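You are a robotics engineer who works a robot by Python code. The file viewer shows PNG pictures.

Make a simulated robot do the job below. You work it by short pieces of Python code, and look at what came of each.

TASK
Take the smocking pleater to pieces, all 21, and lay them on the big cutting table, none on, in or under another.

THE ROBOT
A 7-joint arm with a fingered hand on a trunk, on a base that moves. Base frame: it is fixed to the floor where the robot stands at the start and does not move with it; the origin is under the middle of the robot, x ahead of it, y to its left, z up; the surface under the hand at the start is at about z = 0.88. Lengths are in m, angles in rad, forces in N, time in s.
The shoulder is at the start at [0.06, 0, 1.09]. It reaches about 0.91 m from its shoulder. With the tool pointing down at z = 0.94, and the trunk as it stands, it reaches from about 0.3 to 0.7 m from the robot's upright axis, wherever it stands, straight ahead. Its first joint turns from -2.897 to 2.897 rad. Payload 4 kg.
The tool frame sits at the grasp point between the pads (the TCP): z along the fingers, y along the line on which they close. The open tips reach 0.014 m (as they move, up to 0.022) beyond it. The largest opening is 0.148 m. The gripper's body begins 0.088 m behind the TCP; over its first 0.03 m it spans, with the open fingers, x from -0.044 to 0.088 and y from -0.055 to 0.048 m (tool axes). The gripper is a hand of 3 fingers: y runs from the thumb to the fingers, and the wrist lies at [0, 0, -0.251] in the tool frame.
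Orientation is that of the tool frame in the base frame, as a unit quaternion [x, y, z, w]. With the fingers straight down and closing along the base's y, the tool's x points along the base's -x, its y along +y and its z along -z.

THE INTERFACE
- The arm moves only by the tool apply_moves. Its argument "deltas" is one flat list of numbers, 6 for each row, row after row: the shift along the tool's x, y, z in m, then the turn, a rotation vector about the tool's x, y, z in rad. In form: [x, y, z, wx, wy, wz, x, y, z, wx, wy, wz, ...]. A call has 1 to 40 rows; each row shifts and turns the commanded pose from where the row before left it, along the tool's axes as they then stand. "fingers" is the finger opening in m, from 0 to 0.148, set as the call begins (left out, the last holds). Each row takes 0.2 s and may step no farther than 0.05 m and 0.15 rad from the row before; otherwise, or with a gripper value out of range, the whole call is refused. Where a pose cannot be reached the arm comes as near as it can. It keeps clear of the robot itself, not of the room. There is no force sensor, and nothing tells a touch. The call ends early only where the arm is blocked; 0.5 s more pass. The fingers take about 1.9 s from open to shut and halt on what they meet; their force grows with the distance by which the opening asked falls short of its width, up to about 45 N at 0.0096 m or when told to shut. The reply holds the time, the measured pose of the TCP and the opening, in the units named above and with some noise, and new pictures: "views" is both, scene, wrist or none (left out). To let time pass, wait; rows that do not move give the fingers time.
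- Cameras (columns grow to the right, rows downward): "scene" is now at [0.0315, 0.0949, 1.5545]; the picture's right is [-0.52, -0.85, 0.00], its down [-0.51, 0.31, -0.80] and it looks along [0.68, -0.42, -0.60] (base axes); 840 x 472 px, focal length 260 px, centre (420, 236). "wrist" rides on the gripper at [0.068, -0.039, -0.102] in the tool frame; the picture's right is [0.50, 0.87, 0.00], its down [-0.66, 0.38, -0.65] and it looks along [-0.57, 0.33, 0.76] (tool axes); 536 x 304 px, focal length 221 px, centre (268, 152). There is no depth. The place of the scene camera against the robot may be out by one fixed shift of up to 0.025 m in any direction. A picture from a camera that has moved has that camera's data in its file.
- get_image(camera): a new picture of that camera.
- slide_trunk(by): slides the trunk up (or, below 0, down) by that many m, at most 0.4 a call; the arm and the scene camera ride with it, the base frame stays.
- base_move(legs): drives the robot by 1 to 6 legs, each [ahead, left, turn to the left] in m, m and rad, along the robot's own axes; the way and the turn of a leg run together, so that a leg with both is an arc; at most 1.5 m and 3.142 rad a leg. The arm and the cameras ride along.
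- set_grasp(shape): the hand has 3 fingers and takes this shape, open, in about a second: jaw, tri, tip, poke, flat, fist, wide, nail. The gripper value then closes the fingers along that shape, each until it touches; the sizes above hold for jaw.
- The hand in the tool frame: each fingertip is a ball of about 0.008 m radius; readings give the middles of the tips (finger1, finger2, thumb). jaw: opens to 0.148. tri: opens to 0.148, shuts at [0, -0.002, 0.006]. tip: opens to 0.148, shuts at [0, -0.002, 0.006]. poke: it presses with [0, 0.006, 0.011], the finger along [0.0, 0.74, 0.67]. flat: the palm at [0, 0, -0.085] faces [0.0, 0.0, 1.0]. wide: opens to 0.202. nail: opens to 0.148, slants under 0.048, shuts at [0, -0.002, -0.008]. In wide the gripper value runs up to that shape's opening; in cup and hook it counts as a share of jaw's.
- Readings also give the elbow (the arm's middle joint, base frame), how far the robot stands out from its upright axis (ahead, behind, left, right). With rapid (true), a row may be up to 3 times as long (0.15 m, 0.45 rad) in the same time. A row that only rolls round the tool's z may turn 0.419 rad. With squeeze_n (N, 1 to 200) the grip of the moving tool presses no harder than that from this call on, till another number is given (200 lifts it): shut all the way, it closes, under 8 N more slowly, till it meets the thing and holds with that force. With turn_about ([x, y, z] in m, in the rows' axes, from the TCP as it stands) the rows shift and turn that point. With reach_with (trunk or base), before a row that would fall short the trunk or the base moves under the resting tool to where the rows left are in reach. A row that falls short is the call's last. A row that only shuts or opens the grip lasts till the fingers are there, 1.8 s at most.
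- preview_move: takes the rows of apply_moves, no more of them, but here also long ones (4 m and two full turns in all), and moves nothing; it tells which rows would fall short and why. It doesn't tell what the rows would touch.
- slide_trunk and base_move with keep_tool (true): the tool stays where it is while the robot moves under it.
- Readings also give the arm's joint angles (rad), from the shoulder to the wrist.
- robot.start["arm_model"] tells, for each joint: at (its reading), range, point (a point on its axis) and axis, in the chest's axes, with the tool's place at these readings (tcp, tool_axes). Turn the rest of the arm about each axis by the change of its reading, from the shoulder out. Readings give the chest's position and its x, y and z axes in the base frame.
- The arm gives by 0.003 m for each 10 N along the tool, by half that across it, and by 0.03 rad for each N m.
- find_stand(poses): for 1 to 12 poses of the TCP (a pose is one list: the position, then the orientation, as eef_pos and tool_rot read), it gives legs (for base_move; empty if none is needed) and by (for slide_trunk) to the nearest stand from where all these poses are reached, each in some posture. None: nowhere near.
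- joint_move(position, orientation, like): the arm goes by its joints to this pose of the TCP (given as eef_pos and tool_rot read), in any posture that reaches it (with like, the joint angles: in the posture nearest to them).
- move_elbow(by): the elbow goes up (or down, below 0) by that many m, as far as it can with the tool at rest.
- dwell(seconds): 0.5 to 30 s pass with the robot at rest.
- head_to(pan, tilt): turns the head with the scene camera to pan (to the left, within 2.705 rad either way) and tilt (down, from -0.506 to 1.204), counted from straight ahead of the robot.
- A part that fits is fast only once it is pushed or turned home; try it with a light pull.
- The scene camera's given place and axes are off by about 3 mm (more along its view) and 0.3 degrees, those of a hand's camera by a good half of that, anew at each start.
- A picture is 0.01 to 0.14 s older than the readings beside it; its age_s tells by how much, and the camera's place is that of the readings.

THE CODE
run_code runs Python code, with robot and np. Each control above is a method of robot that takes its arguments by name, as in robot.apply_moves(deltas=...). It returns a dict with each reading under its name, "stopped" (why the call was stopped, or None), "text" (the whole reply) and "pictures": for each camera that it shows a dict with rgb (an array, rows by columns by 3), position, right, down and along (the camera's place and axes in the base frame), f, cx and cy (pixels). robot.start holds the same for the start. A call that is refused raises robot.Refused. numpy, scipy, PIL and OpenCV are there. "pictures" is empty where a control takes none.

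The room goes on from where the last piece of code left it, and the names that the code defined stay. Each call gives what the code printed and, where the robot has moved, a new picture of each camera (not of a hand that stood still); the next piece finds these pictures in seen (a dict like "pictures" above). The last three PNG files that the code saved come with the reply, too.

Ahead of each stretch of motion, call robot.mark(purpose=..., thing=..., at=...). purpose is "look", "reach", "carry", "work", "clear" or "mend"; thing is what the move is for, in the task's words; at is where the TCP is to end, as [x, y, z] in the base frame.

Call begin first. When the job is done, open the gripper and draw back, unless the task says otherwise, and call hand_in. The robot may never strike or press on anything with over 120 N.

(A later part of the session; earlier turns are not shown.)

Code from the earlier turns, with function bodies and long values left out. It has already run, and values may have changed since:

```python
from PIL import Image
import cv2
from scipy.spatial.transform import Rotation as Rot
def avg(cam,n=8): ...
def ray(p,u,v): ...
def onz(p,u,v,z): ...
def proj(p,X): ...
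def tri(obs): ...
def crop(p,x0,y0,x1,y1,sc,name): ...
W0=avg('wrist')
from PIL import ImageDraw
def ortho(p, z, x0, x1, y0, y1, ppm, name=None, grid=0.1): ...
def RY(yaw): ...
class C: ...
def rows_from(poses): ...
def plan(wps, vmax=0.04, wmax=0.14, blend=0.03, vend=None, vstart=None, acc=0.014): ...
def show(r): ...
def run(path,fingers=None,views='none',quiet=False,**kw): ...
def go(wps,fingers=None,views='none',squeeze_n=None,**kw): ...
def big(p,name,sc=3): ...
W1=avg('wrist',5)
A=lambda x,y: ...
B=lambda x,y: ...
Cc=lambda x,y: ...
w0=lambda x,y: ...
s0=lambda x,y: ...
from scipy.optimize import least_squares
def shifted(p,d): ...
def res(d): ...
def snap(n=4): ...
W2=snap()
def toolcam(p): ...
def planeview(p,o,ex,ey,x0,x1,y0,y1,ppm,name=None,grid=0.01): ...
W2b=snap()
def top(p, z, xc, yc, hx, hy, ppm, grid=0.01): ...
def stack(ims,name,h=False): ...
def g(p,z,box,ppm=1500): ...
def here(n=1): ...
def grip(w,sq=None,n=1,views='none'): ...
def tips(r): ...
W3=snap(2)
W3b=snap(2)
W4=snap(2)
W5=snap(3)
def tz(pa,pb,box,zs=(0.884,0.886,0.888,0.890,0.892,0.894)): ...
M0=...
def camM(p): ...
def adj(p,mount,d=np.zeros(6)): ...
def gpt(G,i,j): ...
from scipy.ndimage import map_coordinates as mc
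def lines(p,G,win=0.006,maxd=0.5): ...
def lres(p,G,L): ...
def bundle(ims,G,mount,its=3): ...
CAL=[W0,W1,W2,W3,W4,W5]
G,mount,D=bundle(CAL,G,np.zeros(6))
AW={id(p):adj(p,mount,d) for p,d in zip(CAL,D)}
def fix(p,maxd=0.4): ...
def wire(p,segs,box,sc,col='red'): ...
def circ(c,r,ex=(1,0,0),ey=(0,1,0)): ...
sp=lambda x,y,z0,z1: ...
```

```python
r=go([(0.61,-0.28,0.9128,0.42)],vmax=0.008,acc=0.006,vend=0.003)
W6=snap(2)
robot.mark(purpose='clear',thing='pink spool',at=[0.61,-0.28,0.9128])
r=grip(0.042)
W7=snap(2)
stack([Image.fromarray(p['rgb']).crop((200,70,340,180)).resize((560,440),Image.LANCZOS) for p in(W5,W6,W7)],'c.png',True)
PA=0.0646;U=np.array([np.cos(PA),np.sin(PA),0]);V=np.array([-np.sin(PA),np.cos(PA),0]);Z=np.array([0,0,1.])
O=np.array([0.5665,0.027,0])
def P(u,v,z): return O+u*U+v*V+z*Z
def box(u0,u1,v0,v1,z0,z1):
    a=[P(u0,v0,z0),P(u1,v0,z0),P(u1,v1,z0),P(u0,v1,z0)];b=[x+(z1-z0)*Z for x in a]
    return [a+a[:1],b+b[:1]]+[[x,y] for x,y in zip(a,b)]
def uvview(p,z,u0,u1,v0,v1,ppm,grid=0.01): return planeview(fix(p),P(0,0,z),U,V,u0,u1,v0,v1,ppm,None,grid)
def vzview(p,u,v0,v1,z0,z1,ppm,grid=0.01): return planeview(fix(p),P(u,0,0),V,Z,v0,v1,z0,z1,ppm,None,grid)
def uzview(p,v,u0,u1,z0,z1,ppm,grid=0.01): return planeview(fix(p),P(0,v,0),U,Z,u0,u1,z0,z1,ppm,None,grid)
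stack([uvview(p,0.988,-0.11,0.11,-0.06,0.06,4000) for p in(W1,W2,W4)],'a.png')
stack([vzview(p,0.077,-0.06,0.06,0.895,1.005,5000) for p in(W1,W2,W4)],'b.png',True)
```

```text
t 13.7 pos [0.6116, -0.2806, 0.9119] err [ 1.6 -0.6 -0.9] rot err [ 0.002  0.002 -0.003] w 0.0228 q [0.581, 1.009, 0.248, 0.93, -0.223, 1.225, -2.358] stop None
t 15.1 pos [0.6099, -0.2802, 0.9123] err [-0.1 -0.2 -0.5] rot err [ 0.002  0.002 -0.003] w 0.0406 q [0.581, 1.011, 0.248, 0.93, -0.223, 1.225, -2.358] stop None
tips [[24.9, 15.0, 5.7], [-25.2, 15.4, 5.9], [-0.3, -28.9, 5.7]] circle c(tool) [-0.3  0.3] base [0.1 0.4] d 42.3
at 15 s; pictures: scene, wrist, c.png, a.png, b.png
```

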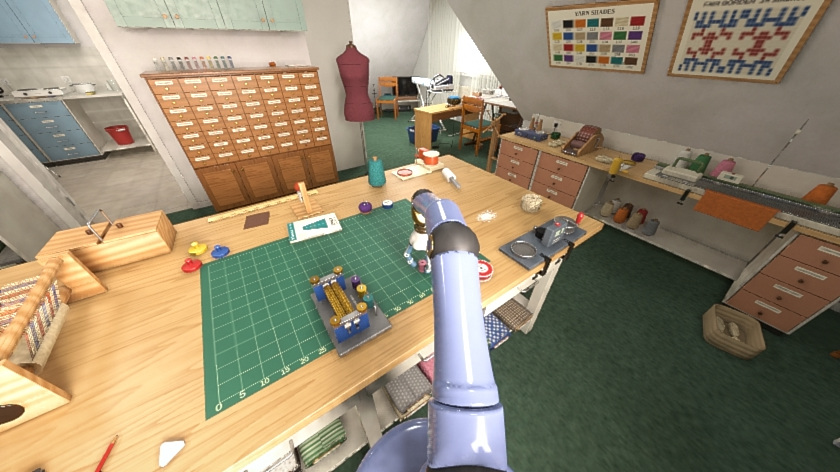

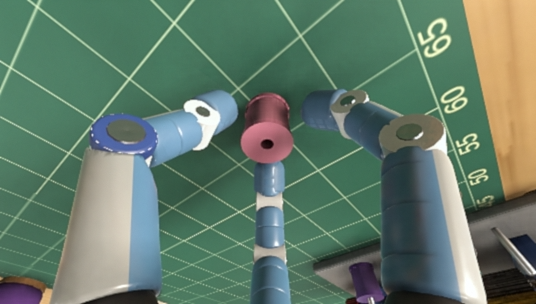

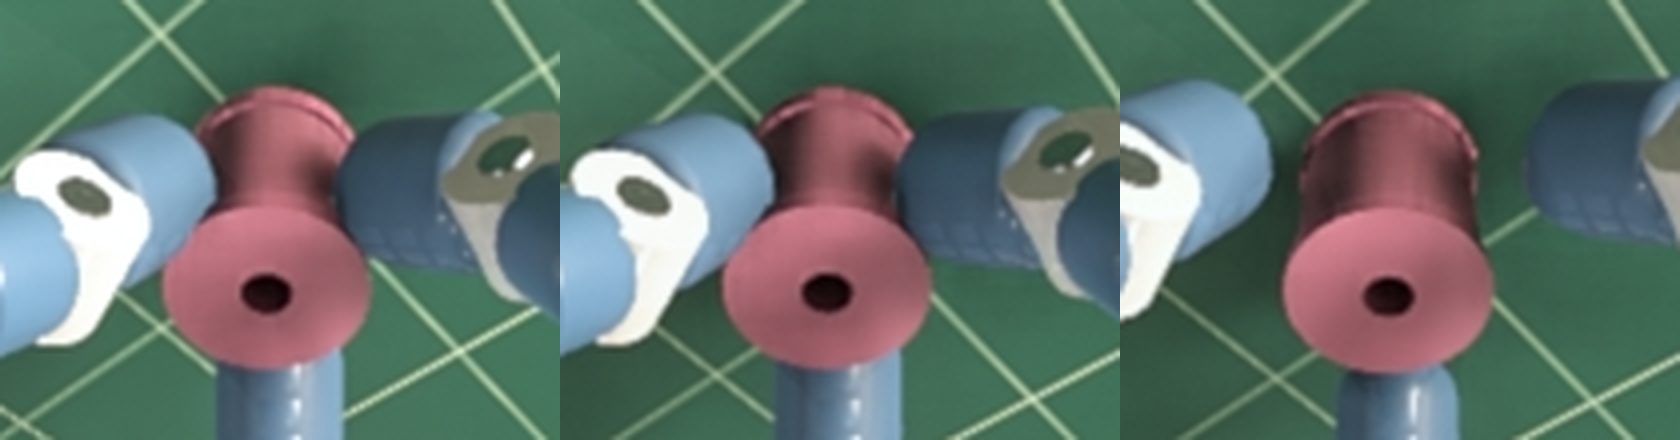

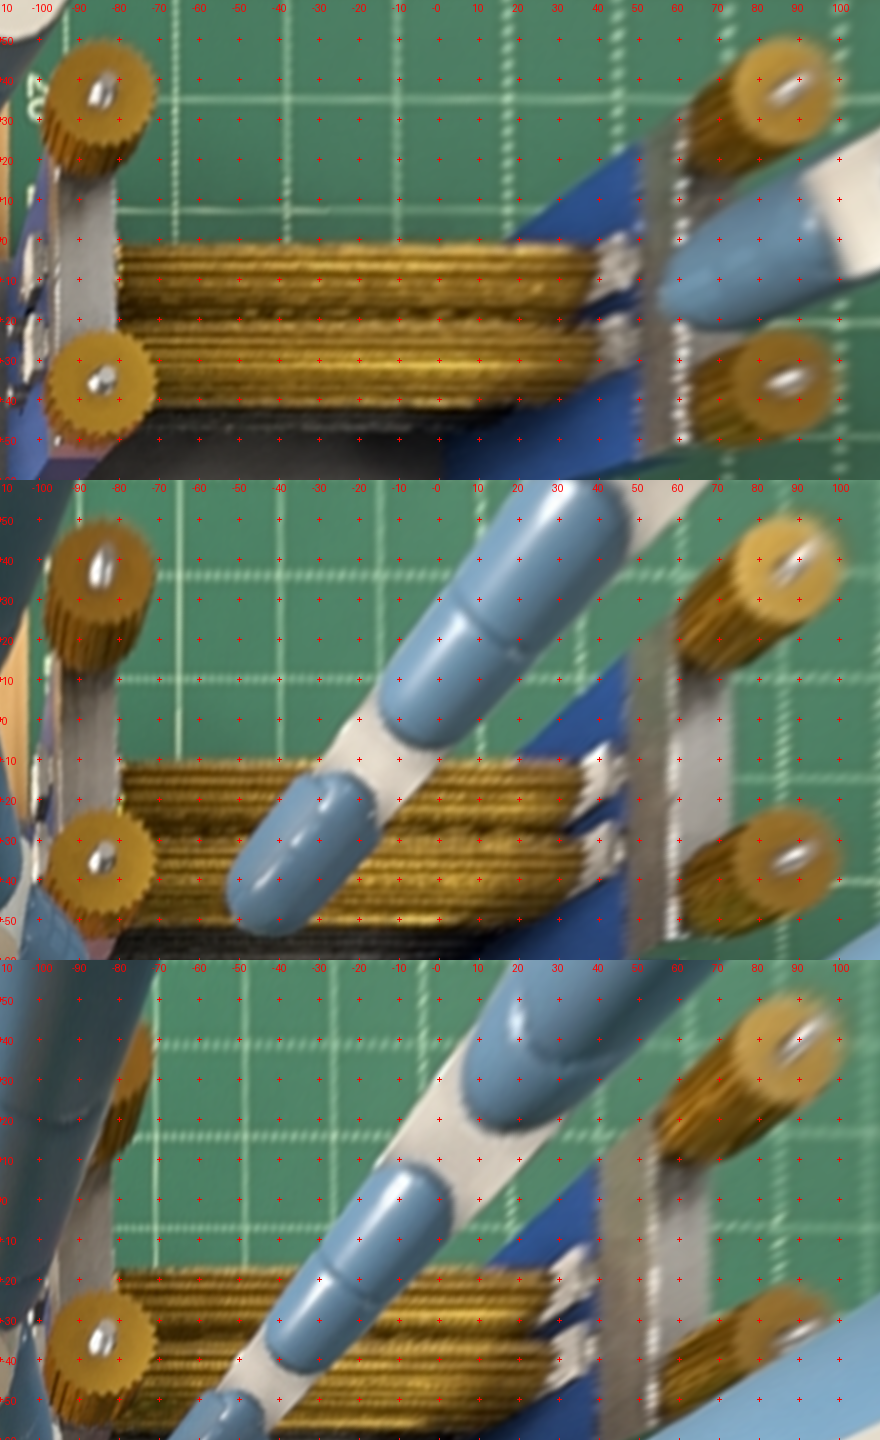

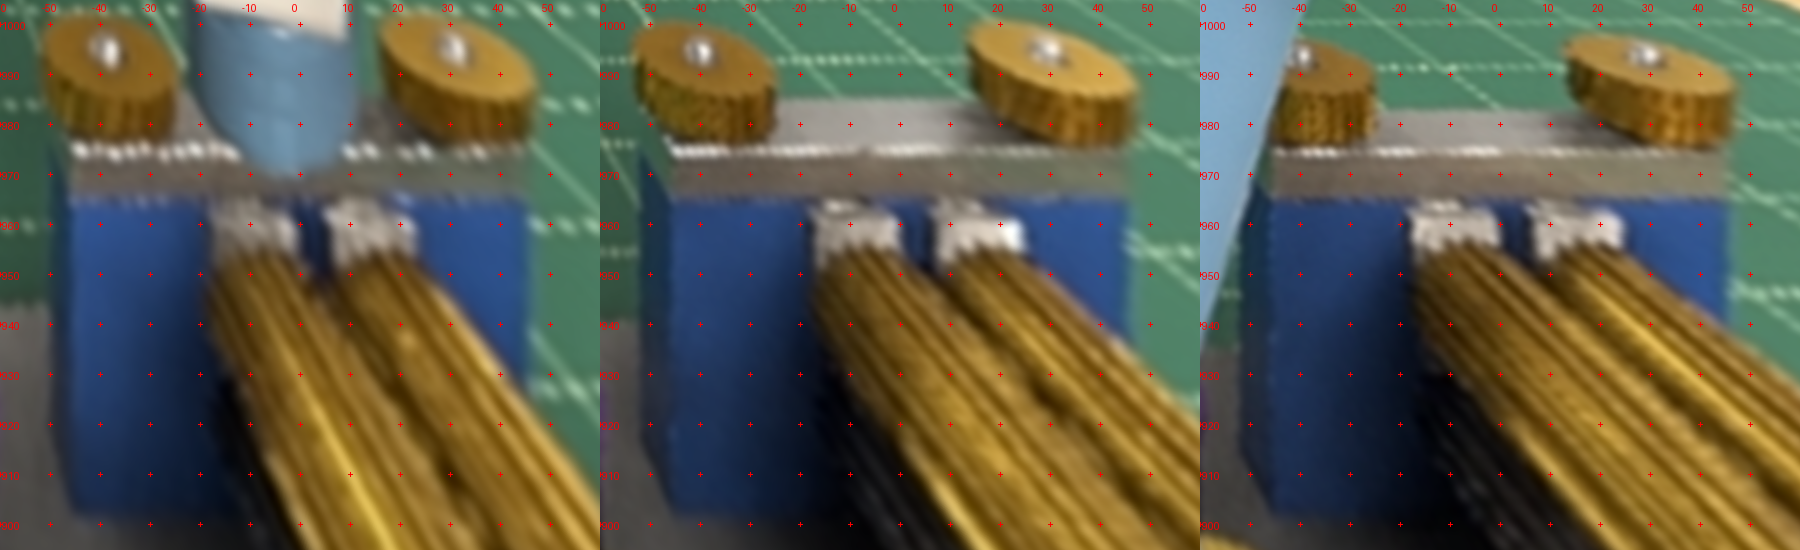

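```python
nNR=P(-0.0847,-0.036,0);nNL=P(-0.0847,0.036,0);nFR=P(0.0853,-0.036,0);nFL=P(0.0853,0.036,0)
print(nNR,nNL,nFR,nFL)
def preview(path):
    poses=[(np.array(w[:3],float),RY(w[3])) for w in path]
    if len(poses)>40: poses=poses[1::2]+poses[-1:]
    print(robot.preview_move(deltas=rows_from(poses))['text'])
path=plan([(0.61,-0.28,0.965,0.42),(0.56,-0.17,1.025,-1.6),(nNR[0],nNR[1],1.025,-4.2)],wmax=0.147,blend=[0.02,0.1],acc=0.02,vend=0.02)
print(len(path));preview(path)
```

```text
[ 0.4843 -0.0144  0.    ] [0.4797 0.0575 0.    ] [ 0.6539 -0.0034  0.    ] [0.6493 0.0684 0.    ]
34
every row is in reach
fingertips at the last pose, as now bent (base frame): [[0.483, -0.044, 1.018], [0.459, 0.0, 1.018], [0.509, 0.0, 1.018]]
at 15 s; pictures: scene, wrist
```

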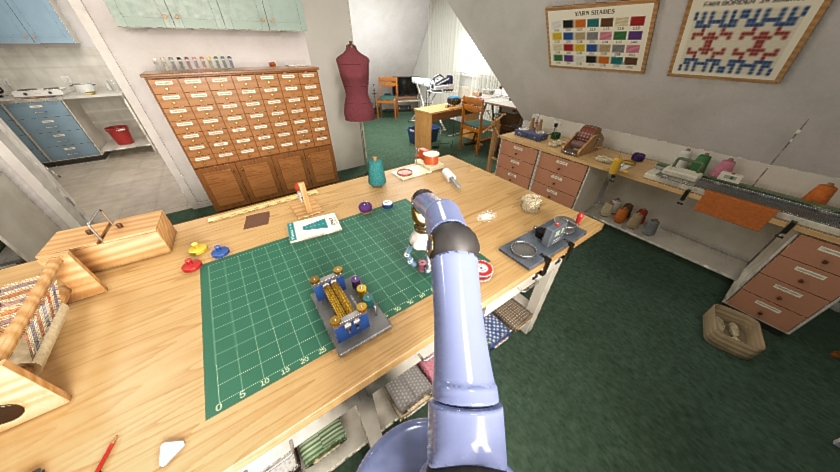

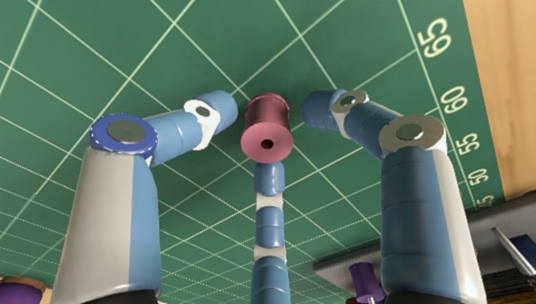

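```python
robot.mark(purpose='reach',thing='near right thumb nut',at=[nNR[0],nNR[1],0.992])
r=run(path,fingers=0.042);print(r['text'])
W8=snap(3);big(W8,'a.png')
q=fix(W8);print(q['d'],q['nl'])
uvview(W8,0.9885,-0.13,-0.04,-0.07,0.06,6000).save('b.png')
```

```text
t 22.3 pos [0.4842, -0.0148, 1.0238] err [-0.1 -0.4 -1.2] rot err [-0.    -0.004 -0.   ] w 0.0405 q [-0.454, 0.312, -0.588, 1.824, 0.195, 1.059, 2.423] stop None
t: 22.3
eef_pos: [0.4842, -0.0148, 1.0238]
tool_rot: [0.863, -0.505, 0.002, -0.001]
width: 0.0405
shape: jaw
fingertips: [[0.0249, 0.015, 0.0057], [-0.0263, 0.0149, 0.0061], [-0.0003, -0.0289, 0.0057]]
joint angles: [-0.454, 0.312, -0.588, 1.824, 0.195, 1.059, 2.423]
elbow: [0.1894, 0.0418, 1.4031]
joints allow a turn about the tool's z of: [1.396, -5.76]
trunk travel left (down, up): [-0.525, 0.065]
robot x, y, heading: [-0.0009, 0.0012, -0.007]
stands out: [0.579, 0.285, 0.324, 0.261]
chest position: [0.0011, 0.0004, 1.0899]
chest axes: [[1.0, 0.0, 0.0], [0.0, 1.0, -0.0001], [0.0, 0.0001, 1.0]]
head pan, tilt: [-0.55, 0.639]
[-0.0008  0.0003  0.0004  0.0017  0.002   0.0016] 103
at 22 s; pictures: scene, wrist, a.png, b.png
```

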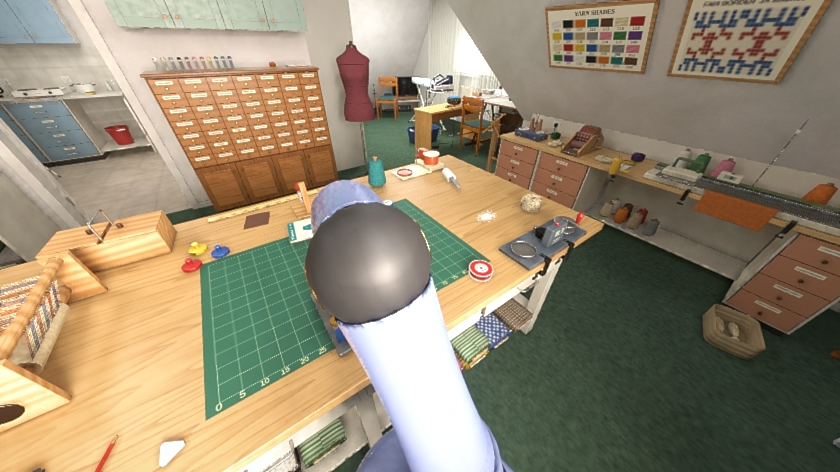

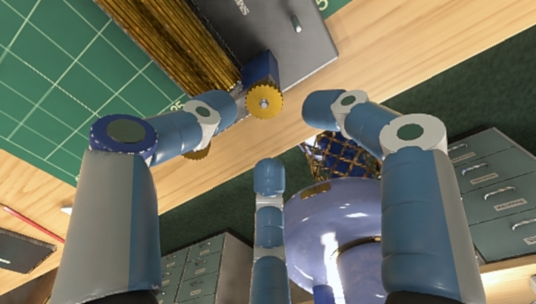

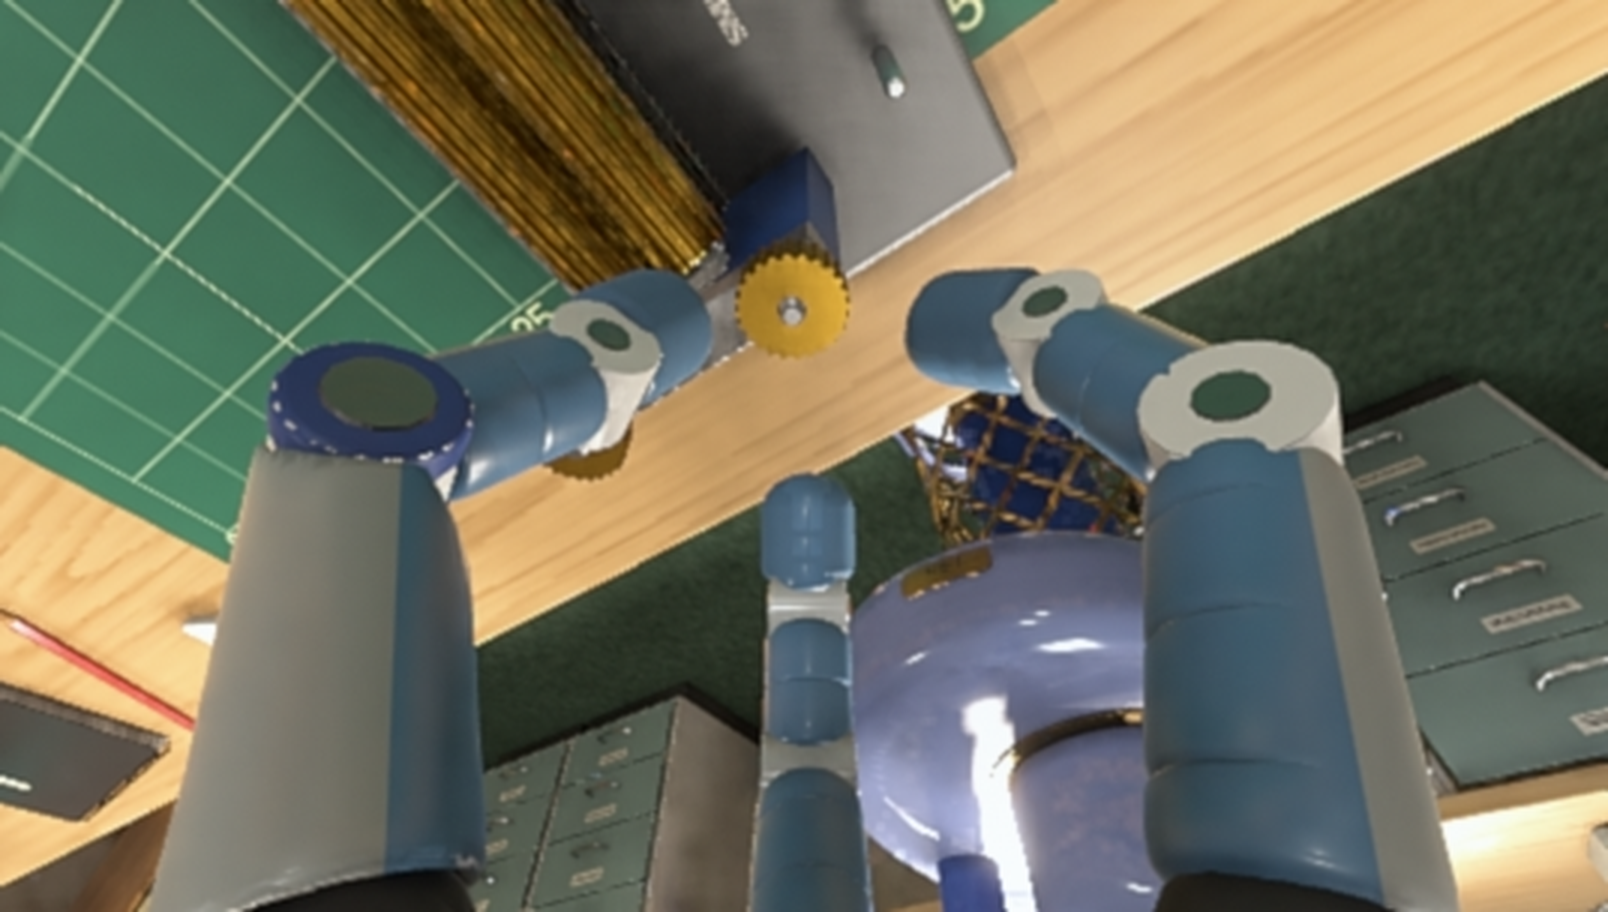

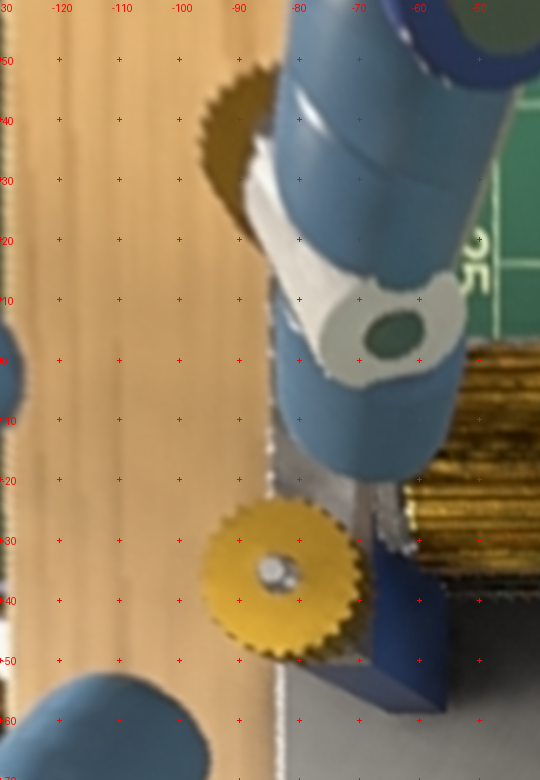

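```python
CAL=[W0,W1,W2,W3,W4,W5,W7,W8]
G,mount,D=bundle(CAL,G,mount)
AW={id(p):adj(p,mount,d) for p,d in zip(CAL,D)}
stack([uvview(p,0.988,-0.105,-0.065,-0.056,-0.016,9000) for p in(W1,W2,W4,W8)],'a.png',True)
def sph(p,c,r):
    d=c-p['position'];d/=np.linalg.norm(d);a=np.cross(d,[0,0,1]);a/=np.linalg.norm(a);return circ(c,r,a,np.cross(d,a))
q=fix(W8);tp=[C.p+C.R.apply(t) for t in C.last['fingertips']]
wire(q,[sph(q,t,0.008) for t in tp],(170,70,380,210),6).save('b.png')
```

```text
[141, 333, 222, 117, 222, 382, 336, 135] [np.float64(0.1), np.float64(0.1), np.float64(0.08), np.float64(0.06), np.float64(0.1), np.float64(0.12), np.float64(0.12), np.float64(0.15)]
G [ 0.5113 -0.1242  0.0633  0.0462  0.0471  0.8845] mount [-0.3561  0.6826  0.5575  0.8594 -1.3743  1.4546] sd [0.6892 0.6713 2.0927 0.1209 0.1142 1.7986 0.6685 1.2486 1.3812 1.2232
 1.6059 1.7619]
[[-0.2736 -0.1588  0.1271 -1.206   1.0486 -0.944 ]
 [ 0.1109  0.2999 -0.5494  0.7795 -0.238   0.9919]
 [ 0.0277 -0.4449 -0.0881 -1.1115  0.4417 -0.4534]
 [ 0.6103 -0.2501 -0.3241 -0.0136  1.7521 -1.0405]
 [-0.6852  0.0483  0.5165  0.5732 -0.3148  0.5094]
 [-0.1754 -0.1587 -0.3344 -0.4615  0.3294 -0.4523]
 [ 0.5836  0.6588  0.4128  0.9361 -1.2392 -0.7378]
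 [-0.1981  0.0054  0.2397  1.0936  0.1484  0.1321]]
at 22 s; pictures: a.png, b.png
```

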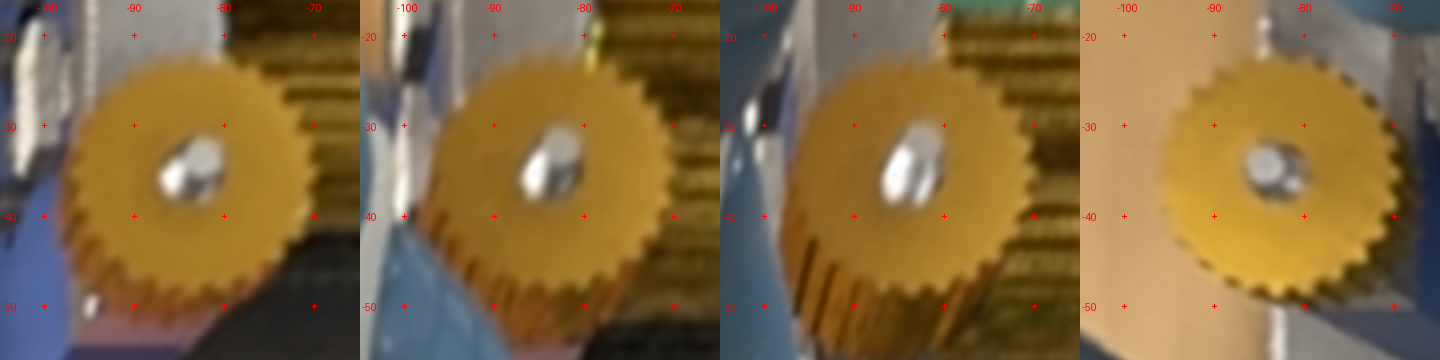

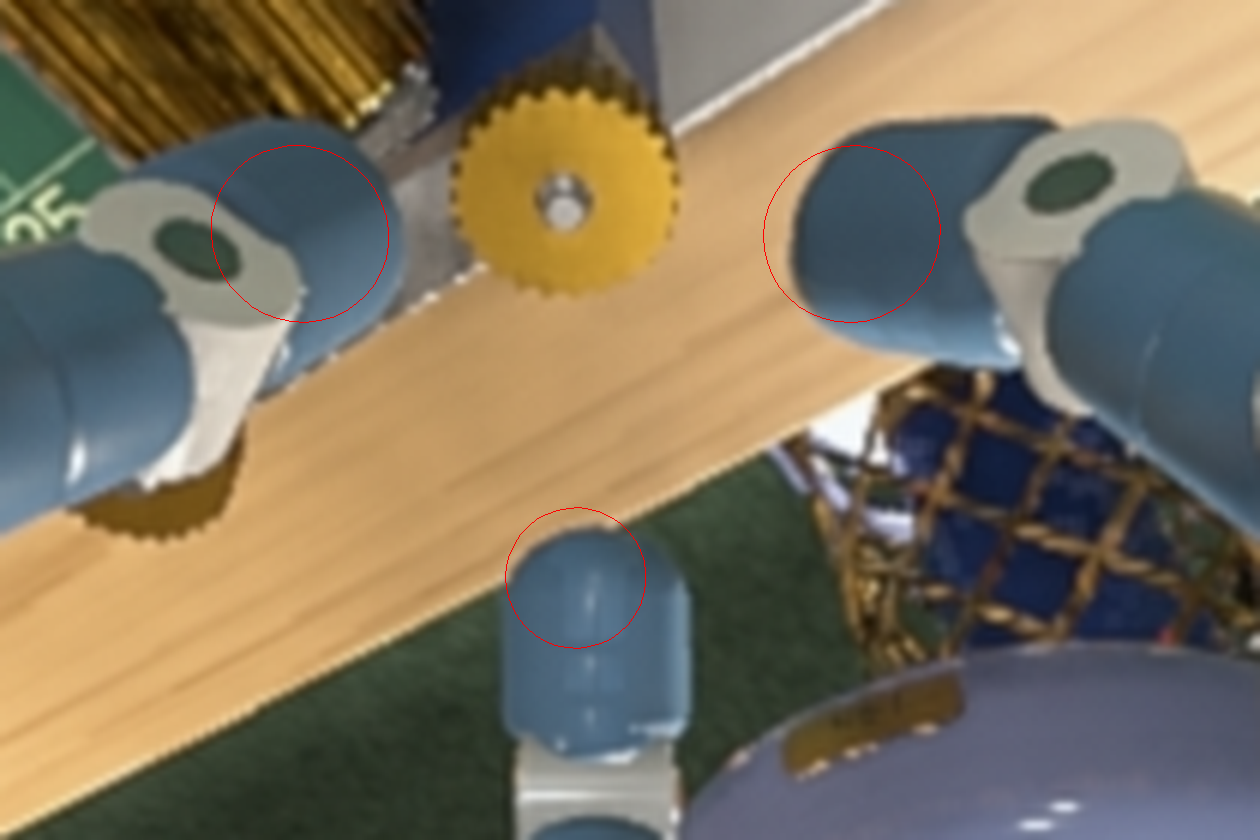

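```python
MT=RY(0).inv().as_matrix()@camM(W0)
print(MT)
_r=np.array([0.5,np.sqrt(.75),0]);_a=np.array([-np.sqrt(.75)*0.6545,0.5*0.6545,0.756]);_a/=np.linalg.norm(_a);MT=np.stack([_r,np.cross(_a,_r),_a],1);print(MT)
CT=np.array([0.0675,-0.039,-0.102])
def tcp_of(p):
    q=fix(p);M=camM(q)@Rot.from_rotvec(mount[3:]).as_matrix().T;Rm=M@MT.T
    return q['position']-M@mount[:3]-Rm@CT,Rot.from_matrix(Rm)
for p in CAL:
    t,R=tcp_of(p);print((t-p['cp'])*1000,(R*p['cR'].inv()).as_rotvec()*1000, (p.get('mp',p['cp'])-p['cp'])*1000)
t,R=tcp_of(W8);print(proj(fix(W8),t+R.apply([0,0,0.006])),proj(fix(W8),t+R.apply([0,0,0.036])))
print(onz(fix(W8),170+565/6,70+192/6,0.988),t)
```

```text
[[ 0.4999 -0.6545 -0.5673]
 [ 0.8661  0.3784  0.3266]
 [ 0.0009 -0.6546  0.756 ]]
[[ 0.5    -0.6547 -0.5668]
 [ 0.866   0.378   0.3273]
 [ 0.     -0.6545  0.756 ]]
[-0.3884  0.073  -1.5839] [-1.9105  0.5619 -1.0974] [0. 0. 0.]
[ 0.3273 -0.7978  0.4961] [ 0.2911  0.9716 -0.3935] [0. 0. 0.]
[-0.3291 -0.2974  0.6135] [ 0.0181  4.3919 -4.1406] [-0.2  0.8 -0.4]
[-0.4405  0.4017 -0.7228] [-0.3949  6.0374 -5.3281] [ 1.2  1.4 -0.3]
[-0.2784 -0.7    -0.6075] [ 0.2422  3.0339 -4.5259] [ 1.2 -0.4 -2.2]
[ 0.1025 -0.9812 -0.3609] [-0.8286  3.8275 -3.7792] [-0.2 -0.4 -1.5]
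[ 0.3149 -1.3755 -0.6991] [-0.9058  3.3585 -3.8682] [-0.1 -0.2 -0.5]
[-1.7795 -0.9884  0.0717] [-1.5403 -4.578  -0.8922] [-0.1007 -0.4073 -1.2   ]
[268.9109 131.3919] [268.7811 106.4127]
[ 0.4868 -0.0141  0.988 ] [ 0.4825 -0.0154  1.0251]
at 22 s; pictures: none, as the robot has not moved
```

```python
r=go([(0.4872,-0.0135,1.005,-4.2),(0.4872,-0.0135,0.9925,-4.2)],vmax=0.012,acc=0.008,vend=0.004,blend=0.005)
W9=snap(3);q=fix(W9);t,R=tcp_of(W9);print(t,q['nl'])
def nutwire(c,z1,z0): return [circ((c[0],c[1],z1),0.0135),circ((c[0],c[1],z0),0.0135)]
wire(q,nutwire(t,0.988,0.976),(170,70,380,210),6).save('b.png')
```

```text
t 23.5 pos [0.4858, -0.0134, 0.9911] err [-1.4  0.1 -1.4] rot err [-0.001 -0.002  0.004] w 0.0405 q [-0.436, 0.365, -0.569, 1.864, 0.234, 0.977, 2.393] stop None
[ 0.4845 -0.0146  0.9921] 83
at 24 s; pictures: scene, wrist, b.png
```

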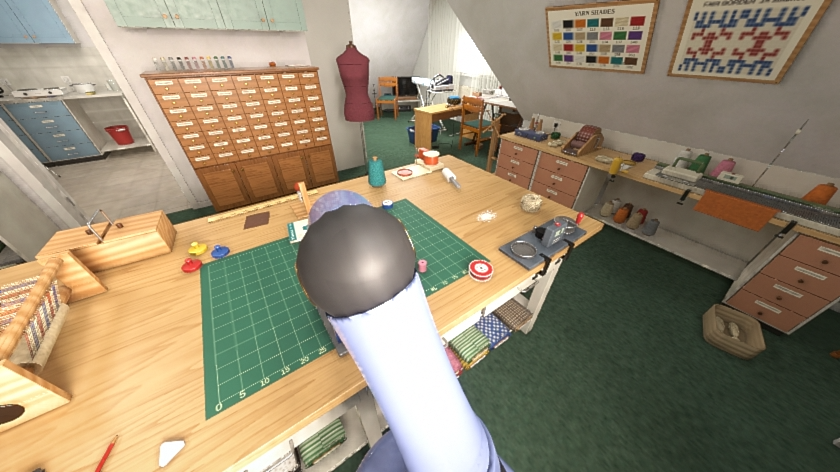

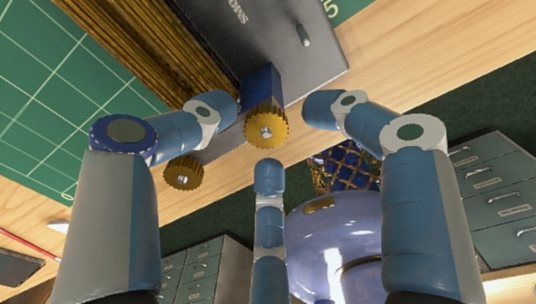

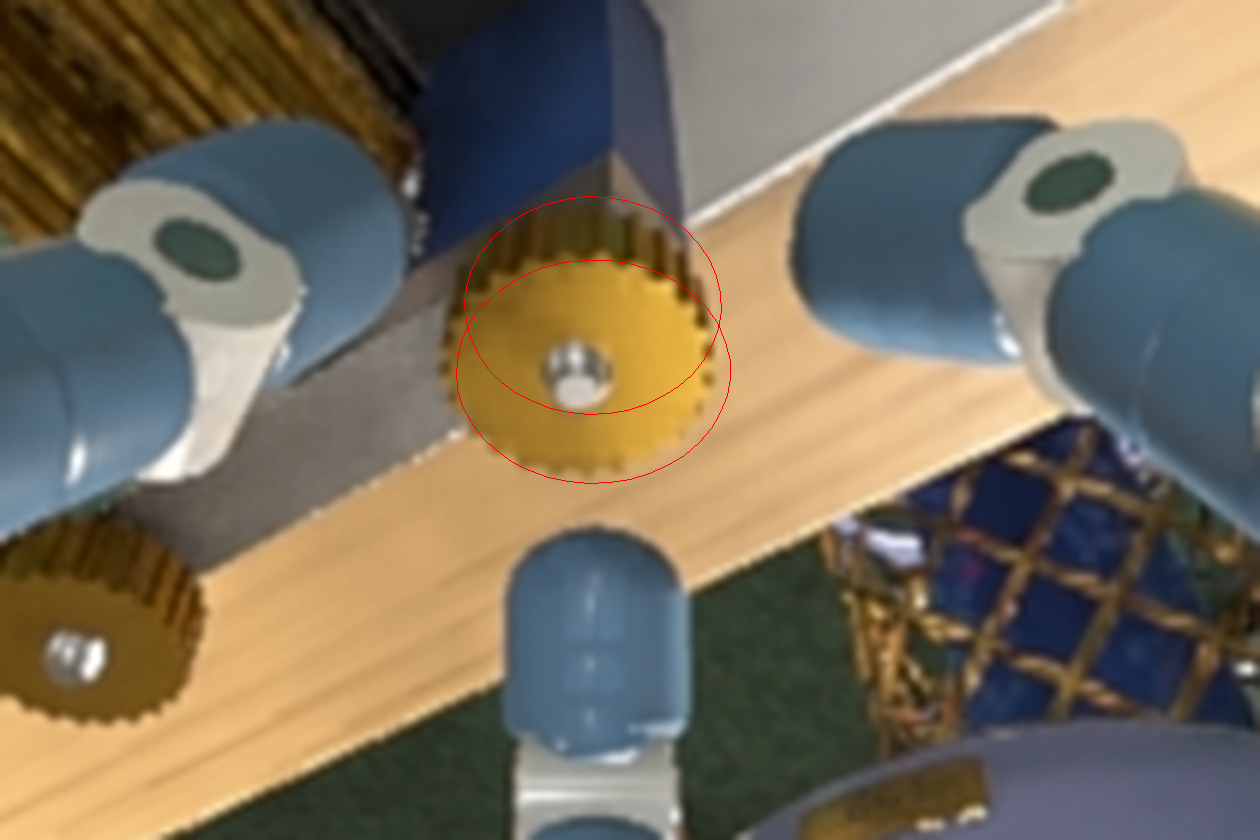

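```python
r=run([(0.4883,-0.0126,0.9925,-4.2)]*5,fingers=0.0,squeeze_n=12);tips(r)
W10=snap(3);q=fix(W10);t,R=tcp_of(W10);print(t,q['nl'])
wire(q,nutwire(t,0.988,0.976),(170,70,380,210),6).save('b.png')
```

```text
t 25.0 pos [0.4876, -0.0128, 0.9924] err [-0.7 -0.2 -0.1] rot err [-0.001 -0.002  0.004] w 0.0213 q [-0.436, 0.368, -0.569, 1.857, 0.236, 0.981, 2.393] stop None
tips [[15.6, 9.4, 5.0], [-16.1, 9.6, 5.5], [-0.4, -16.9, 5.6]] circle c(tool) [-0.3  1.1] base [-1.1 -0.3] d 19.9
[ 0.4861 -0.0141  0.9928] 107
at 25 s; pictures: scene, wrist, b.png
```

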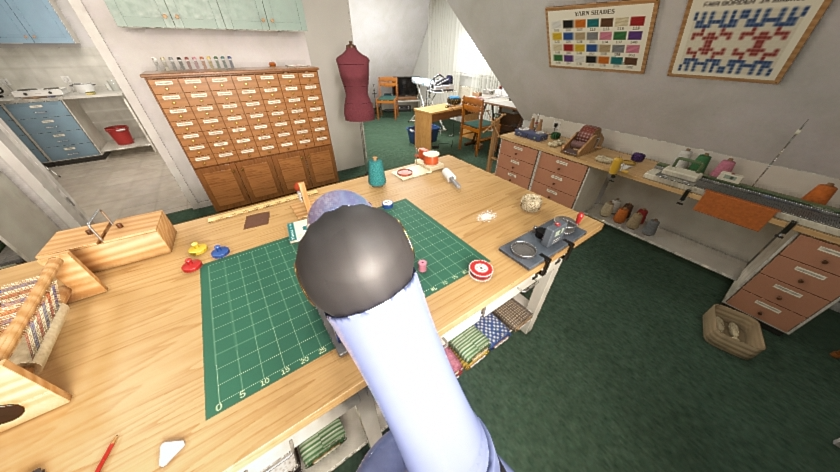

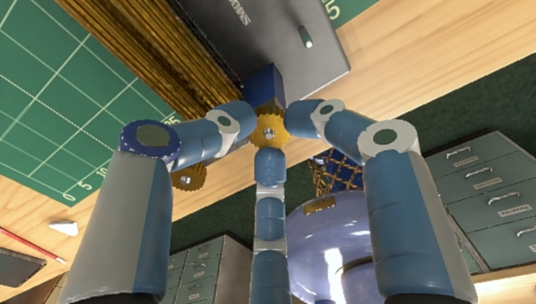

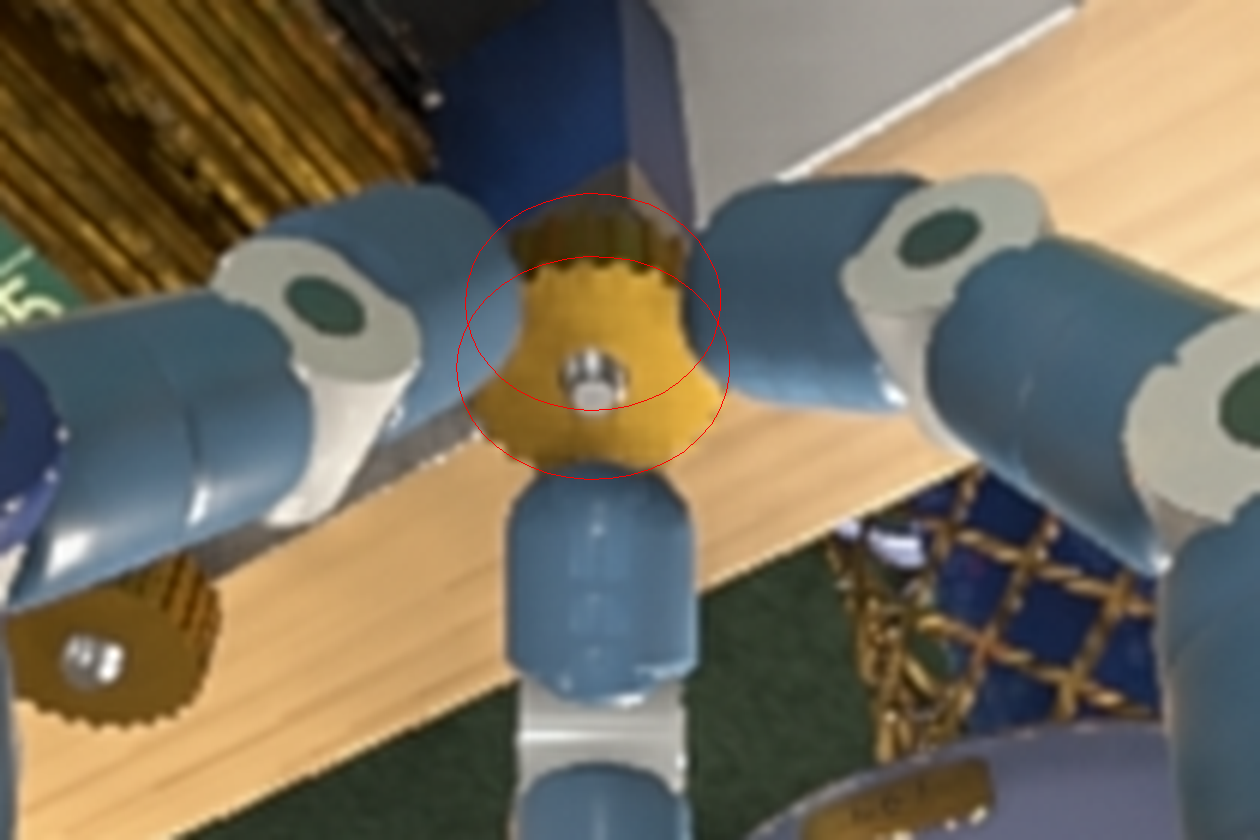

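```python
def roll(yaw1,dz=0.0,dxy=(0,0),wmax=0.36,fingers=None,**kw):
    T=yaw1-C.yaw;n=1
    while True:
        v=np.array([min(wmax,0.13*(i+1),0.13*(n-i)) for i in range(n)])
        if v.sum()>=abs(T):break
        n+=1
    s=np.cumsum(v)/v.sum();p0=np.r_[C.p,C.yaw]
    return run([p0+t*np.array([dxy[0],dxy[1],dz,T]) for t in s],fingers,**kw)
def zoom(p,box=(235,95,305,160),sc=8): return Image.fromarray(p['rgb']).crop(box).resize(((box[2]-box[0])*sc,(box[3]-box[1])*sc),Image.LANCZOS)
robot.mark(purpose='work',thing='near right thumb nut',at=list(C.p))
r=roll(-2.9);tips(r)
W11=snap(3);q=fix(W11);t,R=tcp_of(W11);print(t,q['nl'])
stack([zoom(W10),zoom(W11)],'a.png',True)
```

```text
t 26.8 pos [0.488, -0.013, 0.9944] err [-0.3 -0.4  1.9] rot err [ 0.    -0.004  0.005] w 0.0199 q [-0.234, 0.333, -0.318, 1.852, 0.126, 0.972, 1.185] stop None
tips [[11.9, 8.4, 4.0], [-14.1, 7.9, 3.6], [-0.1, -12.3, 4.2]] circle c(tool) [-1.  2.] base [-0.5 -2.2] d 12.7
[ 0.4861 -0.0139  0.9954] 119
at 27 s; pictures: scene, wrist, a.png
```

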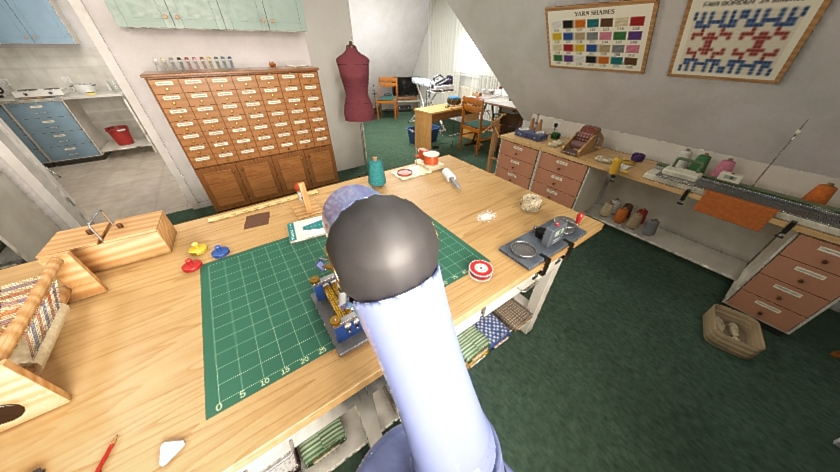

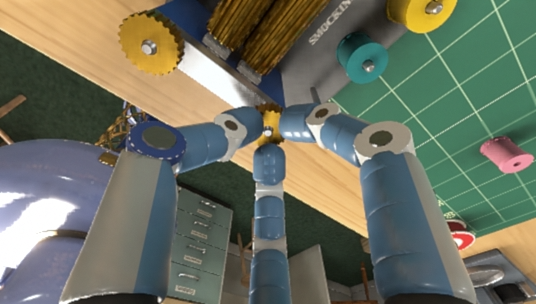

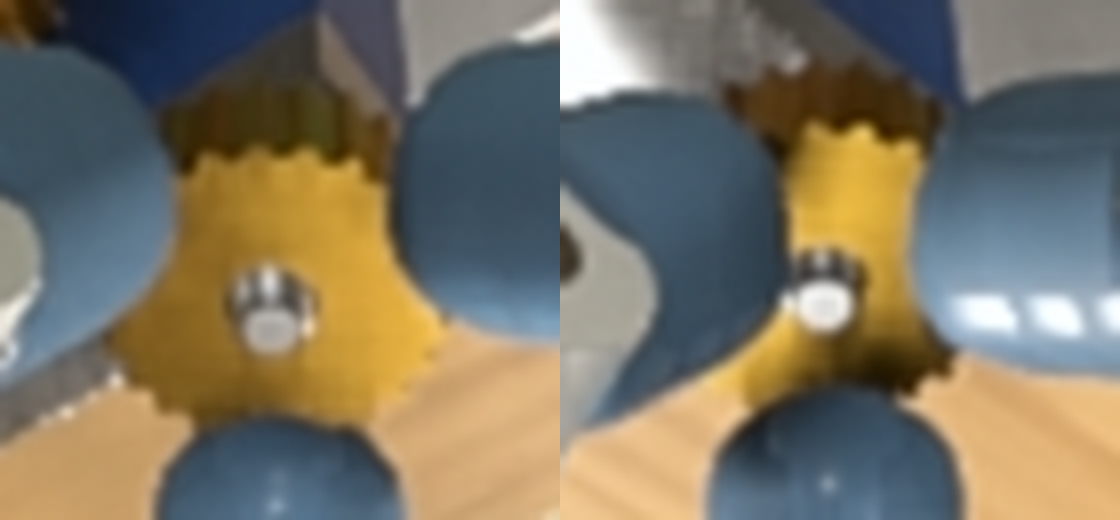

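```python
def tc(m=np.zeros(6),rgb=None):
    M=MT;q=dict(f=221.0,cx=268.,cy=152.,rgb=rgb);q['position']=CT+M@m[:3];M=M@Rot.from_rotvec(m[3:]).as_matrix();q['right'],q['down'],q['along']=M.T;return q
def tipsat(r): return [np.array([r*np.cos(a),r*np.sin(a),0.006]) for a in np.radians([30,150,270])]
ims=[]
for p,rr in((W1,0.082),(W8,0.029)):
    q=tc(mount,p['rgb']);ims.append(wire(q,[sph(q,t,0.008) for t in tipsat(rr)],(50,25,490,250),4))
stack(ims,'a.png')
```

```text
at 27 s; pictures: a.png
```

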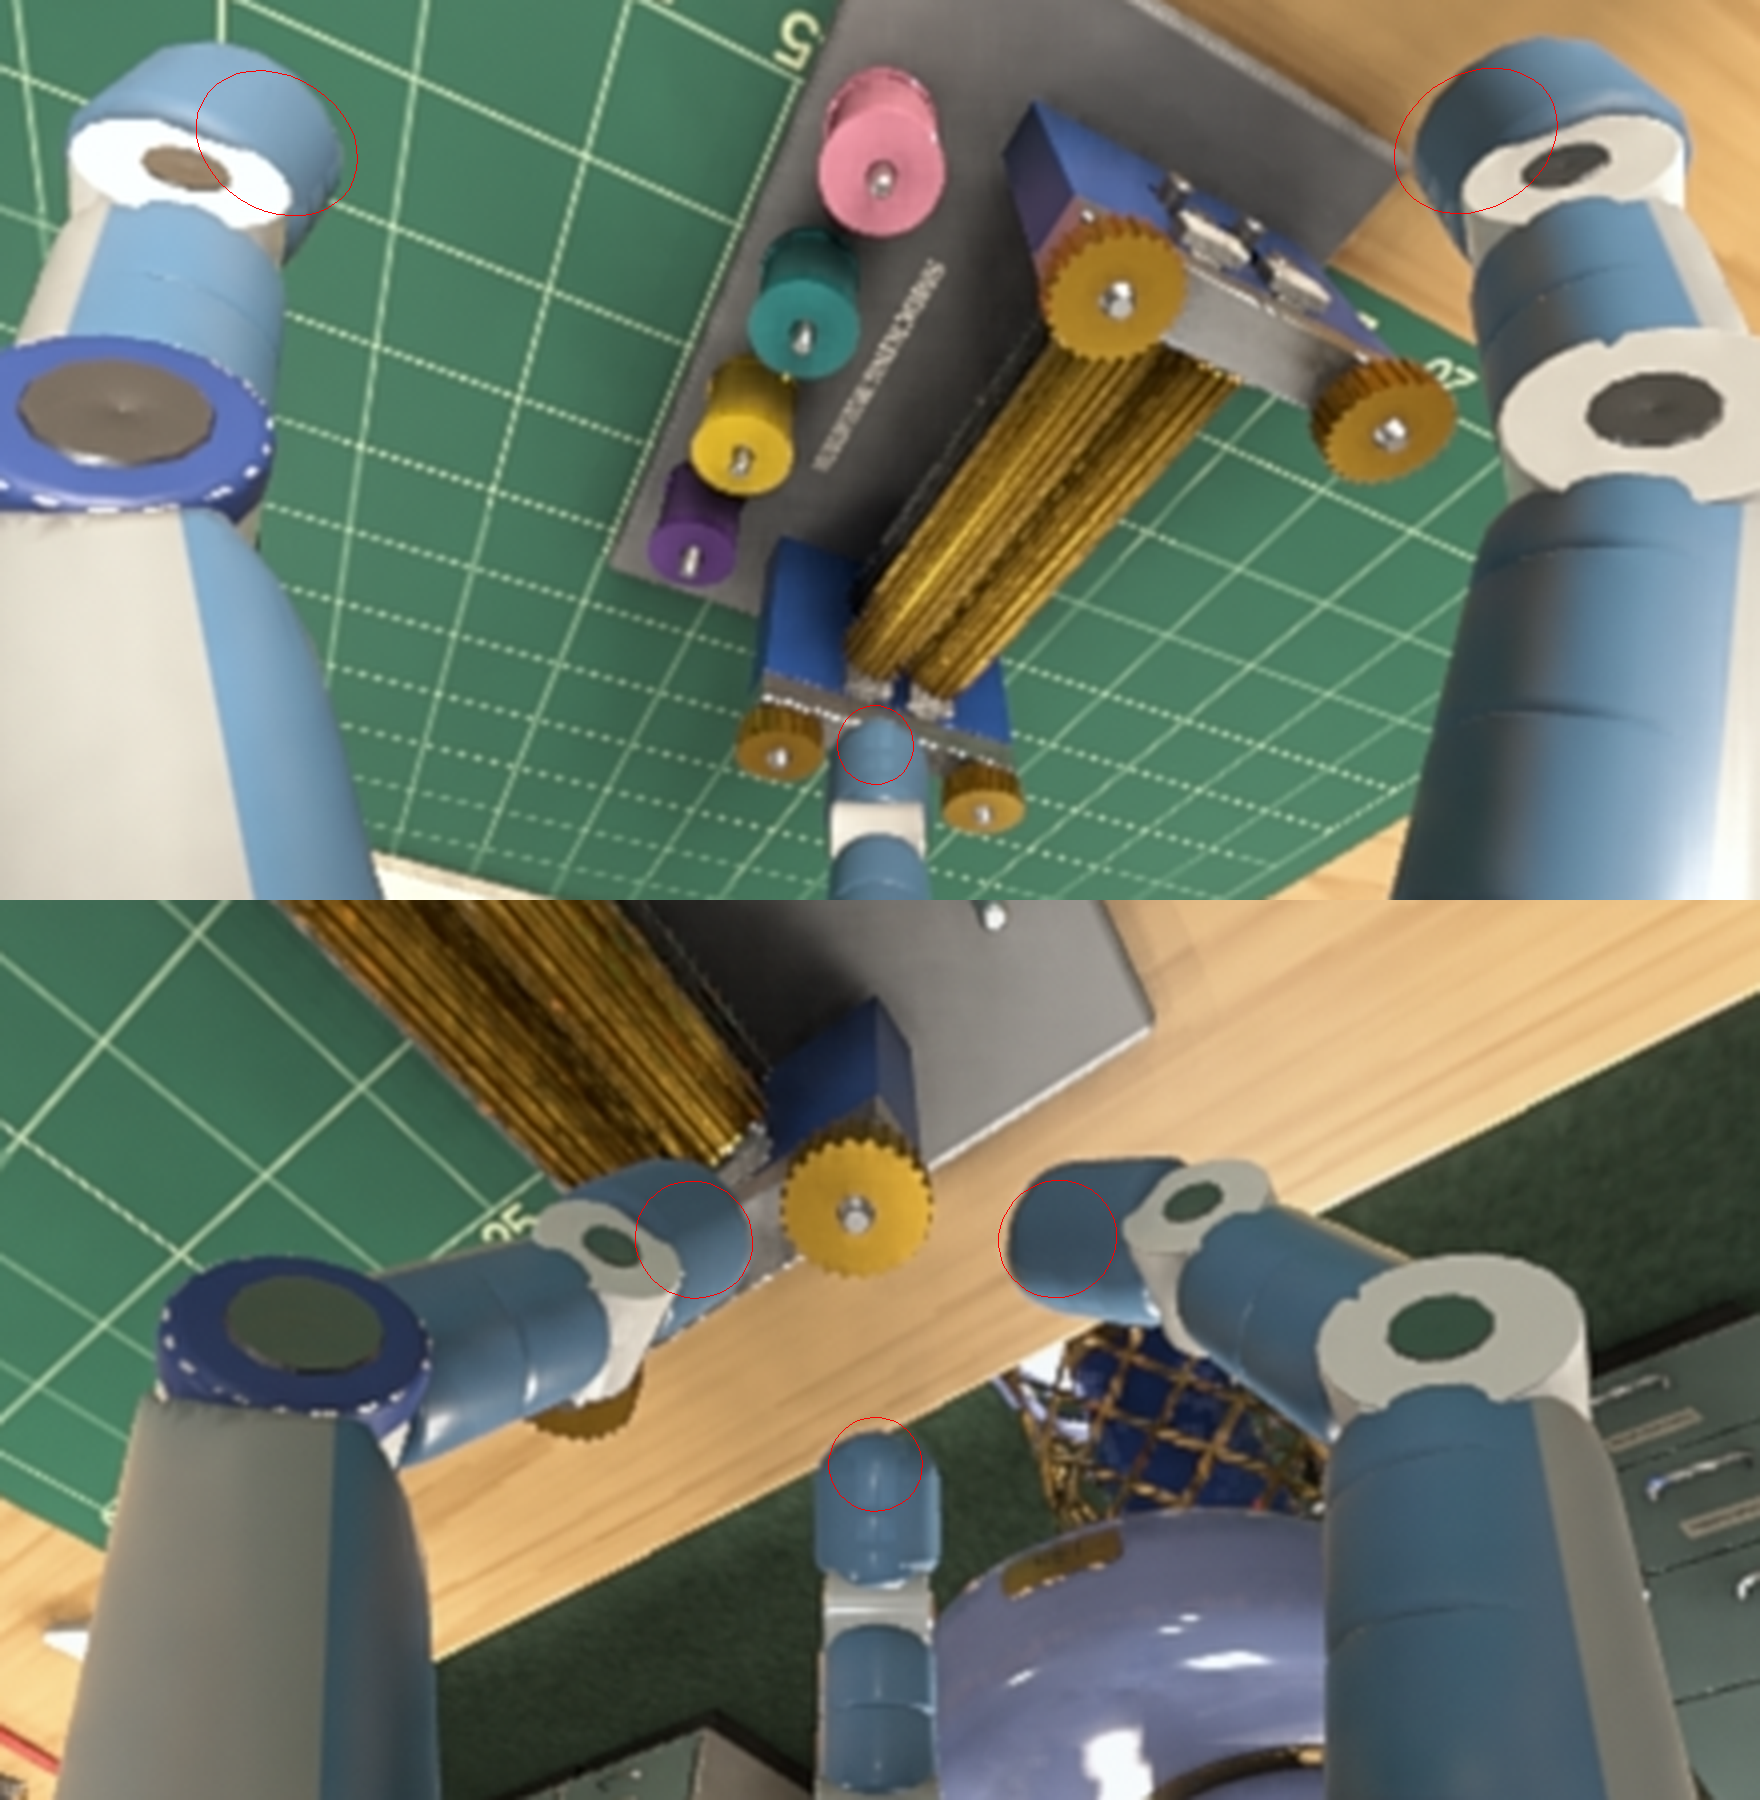

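```python
mount=mount.copy();mount[:3]+=MT.T@np.array([0,0,0.0037]);G=G.copy();G[5]-=0.0037
AW={id(p):adj(p,mount,d) for p,d in zip(CAL,D)}
robot.mark(purpose='mend',thing='near right thumb nut',at=[0.4883,-0.0126,0.9885])
r=grip(0.036)
r=run([(0.4883,-0.0126,0.9905,-2.9),(0.4883,-0.0126,0.9885,-2.9)])
W12=snap(3);t,R=tcp_of(W12);print(t)
r=grip(0.0,12)
W13=snap(3);t,R=tcp_of(W13);print(t)
stack([wire(fix(W12),nutwire(t,0.9843,0.9723),(235,95,305,160),8),zoom(W13)],'a.png',True)
big(W12,'b.png')
```

```text
t 28.0 pos [0.4888, -0.0131, 0.9909] err [ 0.5 -0.5 -1.6] rot err [ 0.    -0.004  0.005] w 0.0363 q [-0.234, 0.339, -0.318, 1.859, 0.127, 0.963, 1.185] stop None
tips [[22.8, 12.9, 5.9], [-23.4, 12.7, 5.7], [-0.1, -25.8, 5.9]] circle c(tool) [-0.2  0.4] base [-0.1 -0.5] d 36.4
t 28.9 pos [0.489, -0.0135, 0.987] err [ 0.7 -0.9 -1.5] rot err [ 0.    -0.004  0.005] w 0.0359 q [-0.232, 0.344, -0.316, 1.861, 0.129, 0.955, 1.183] stop None
[ 0.4873 -0.0134  0.988 ]
t 30.0 pos [0.4892, -0.0134, 0.9868] err [ 0.9 -0.8 -1.7] rot err [ 0.    -0.004  0.005] w 0.0217 q [-0.232, 0.344, -0.316, 1.861, 0.129, 0.955, 1.183] stop None
tips [[15.0, 9.2, 6.4], [-16.9, 10.5, 5.9], [-0.7, -19.2, 6.3]] circle c(tool) [-1.4 -0.3] base [-1.4 -0. ] d 21.8
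[ 0.4875 -0.0134  0.9879]
at 30 s; pictures: scene, wrist, a.png, b.png
```

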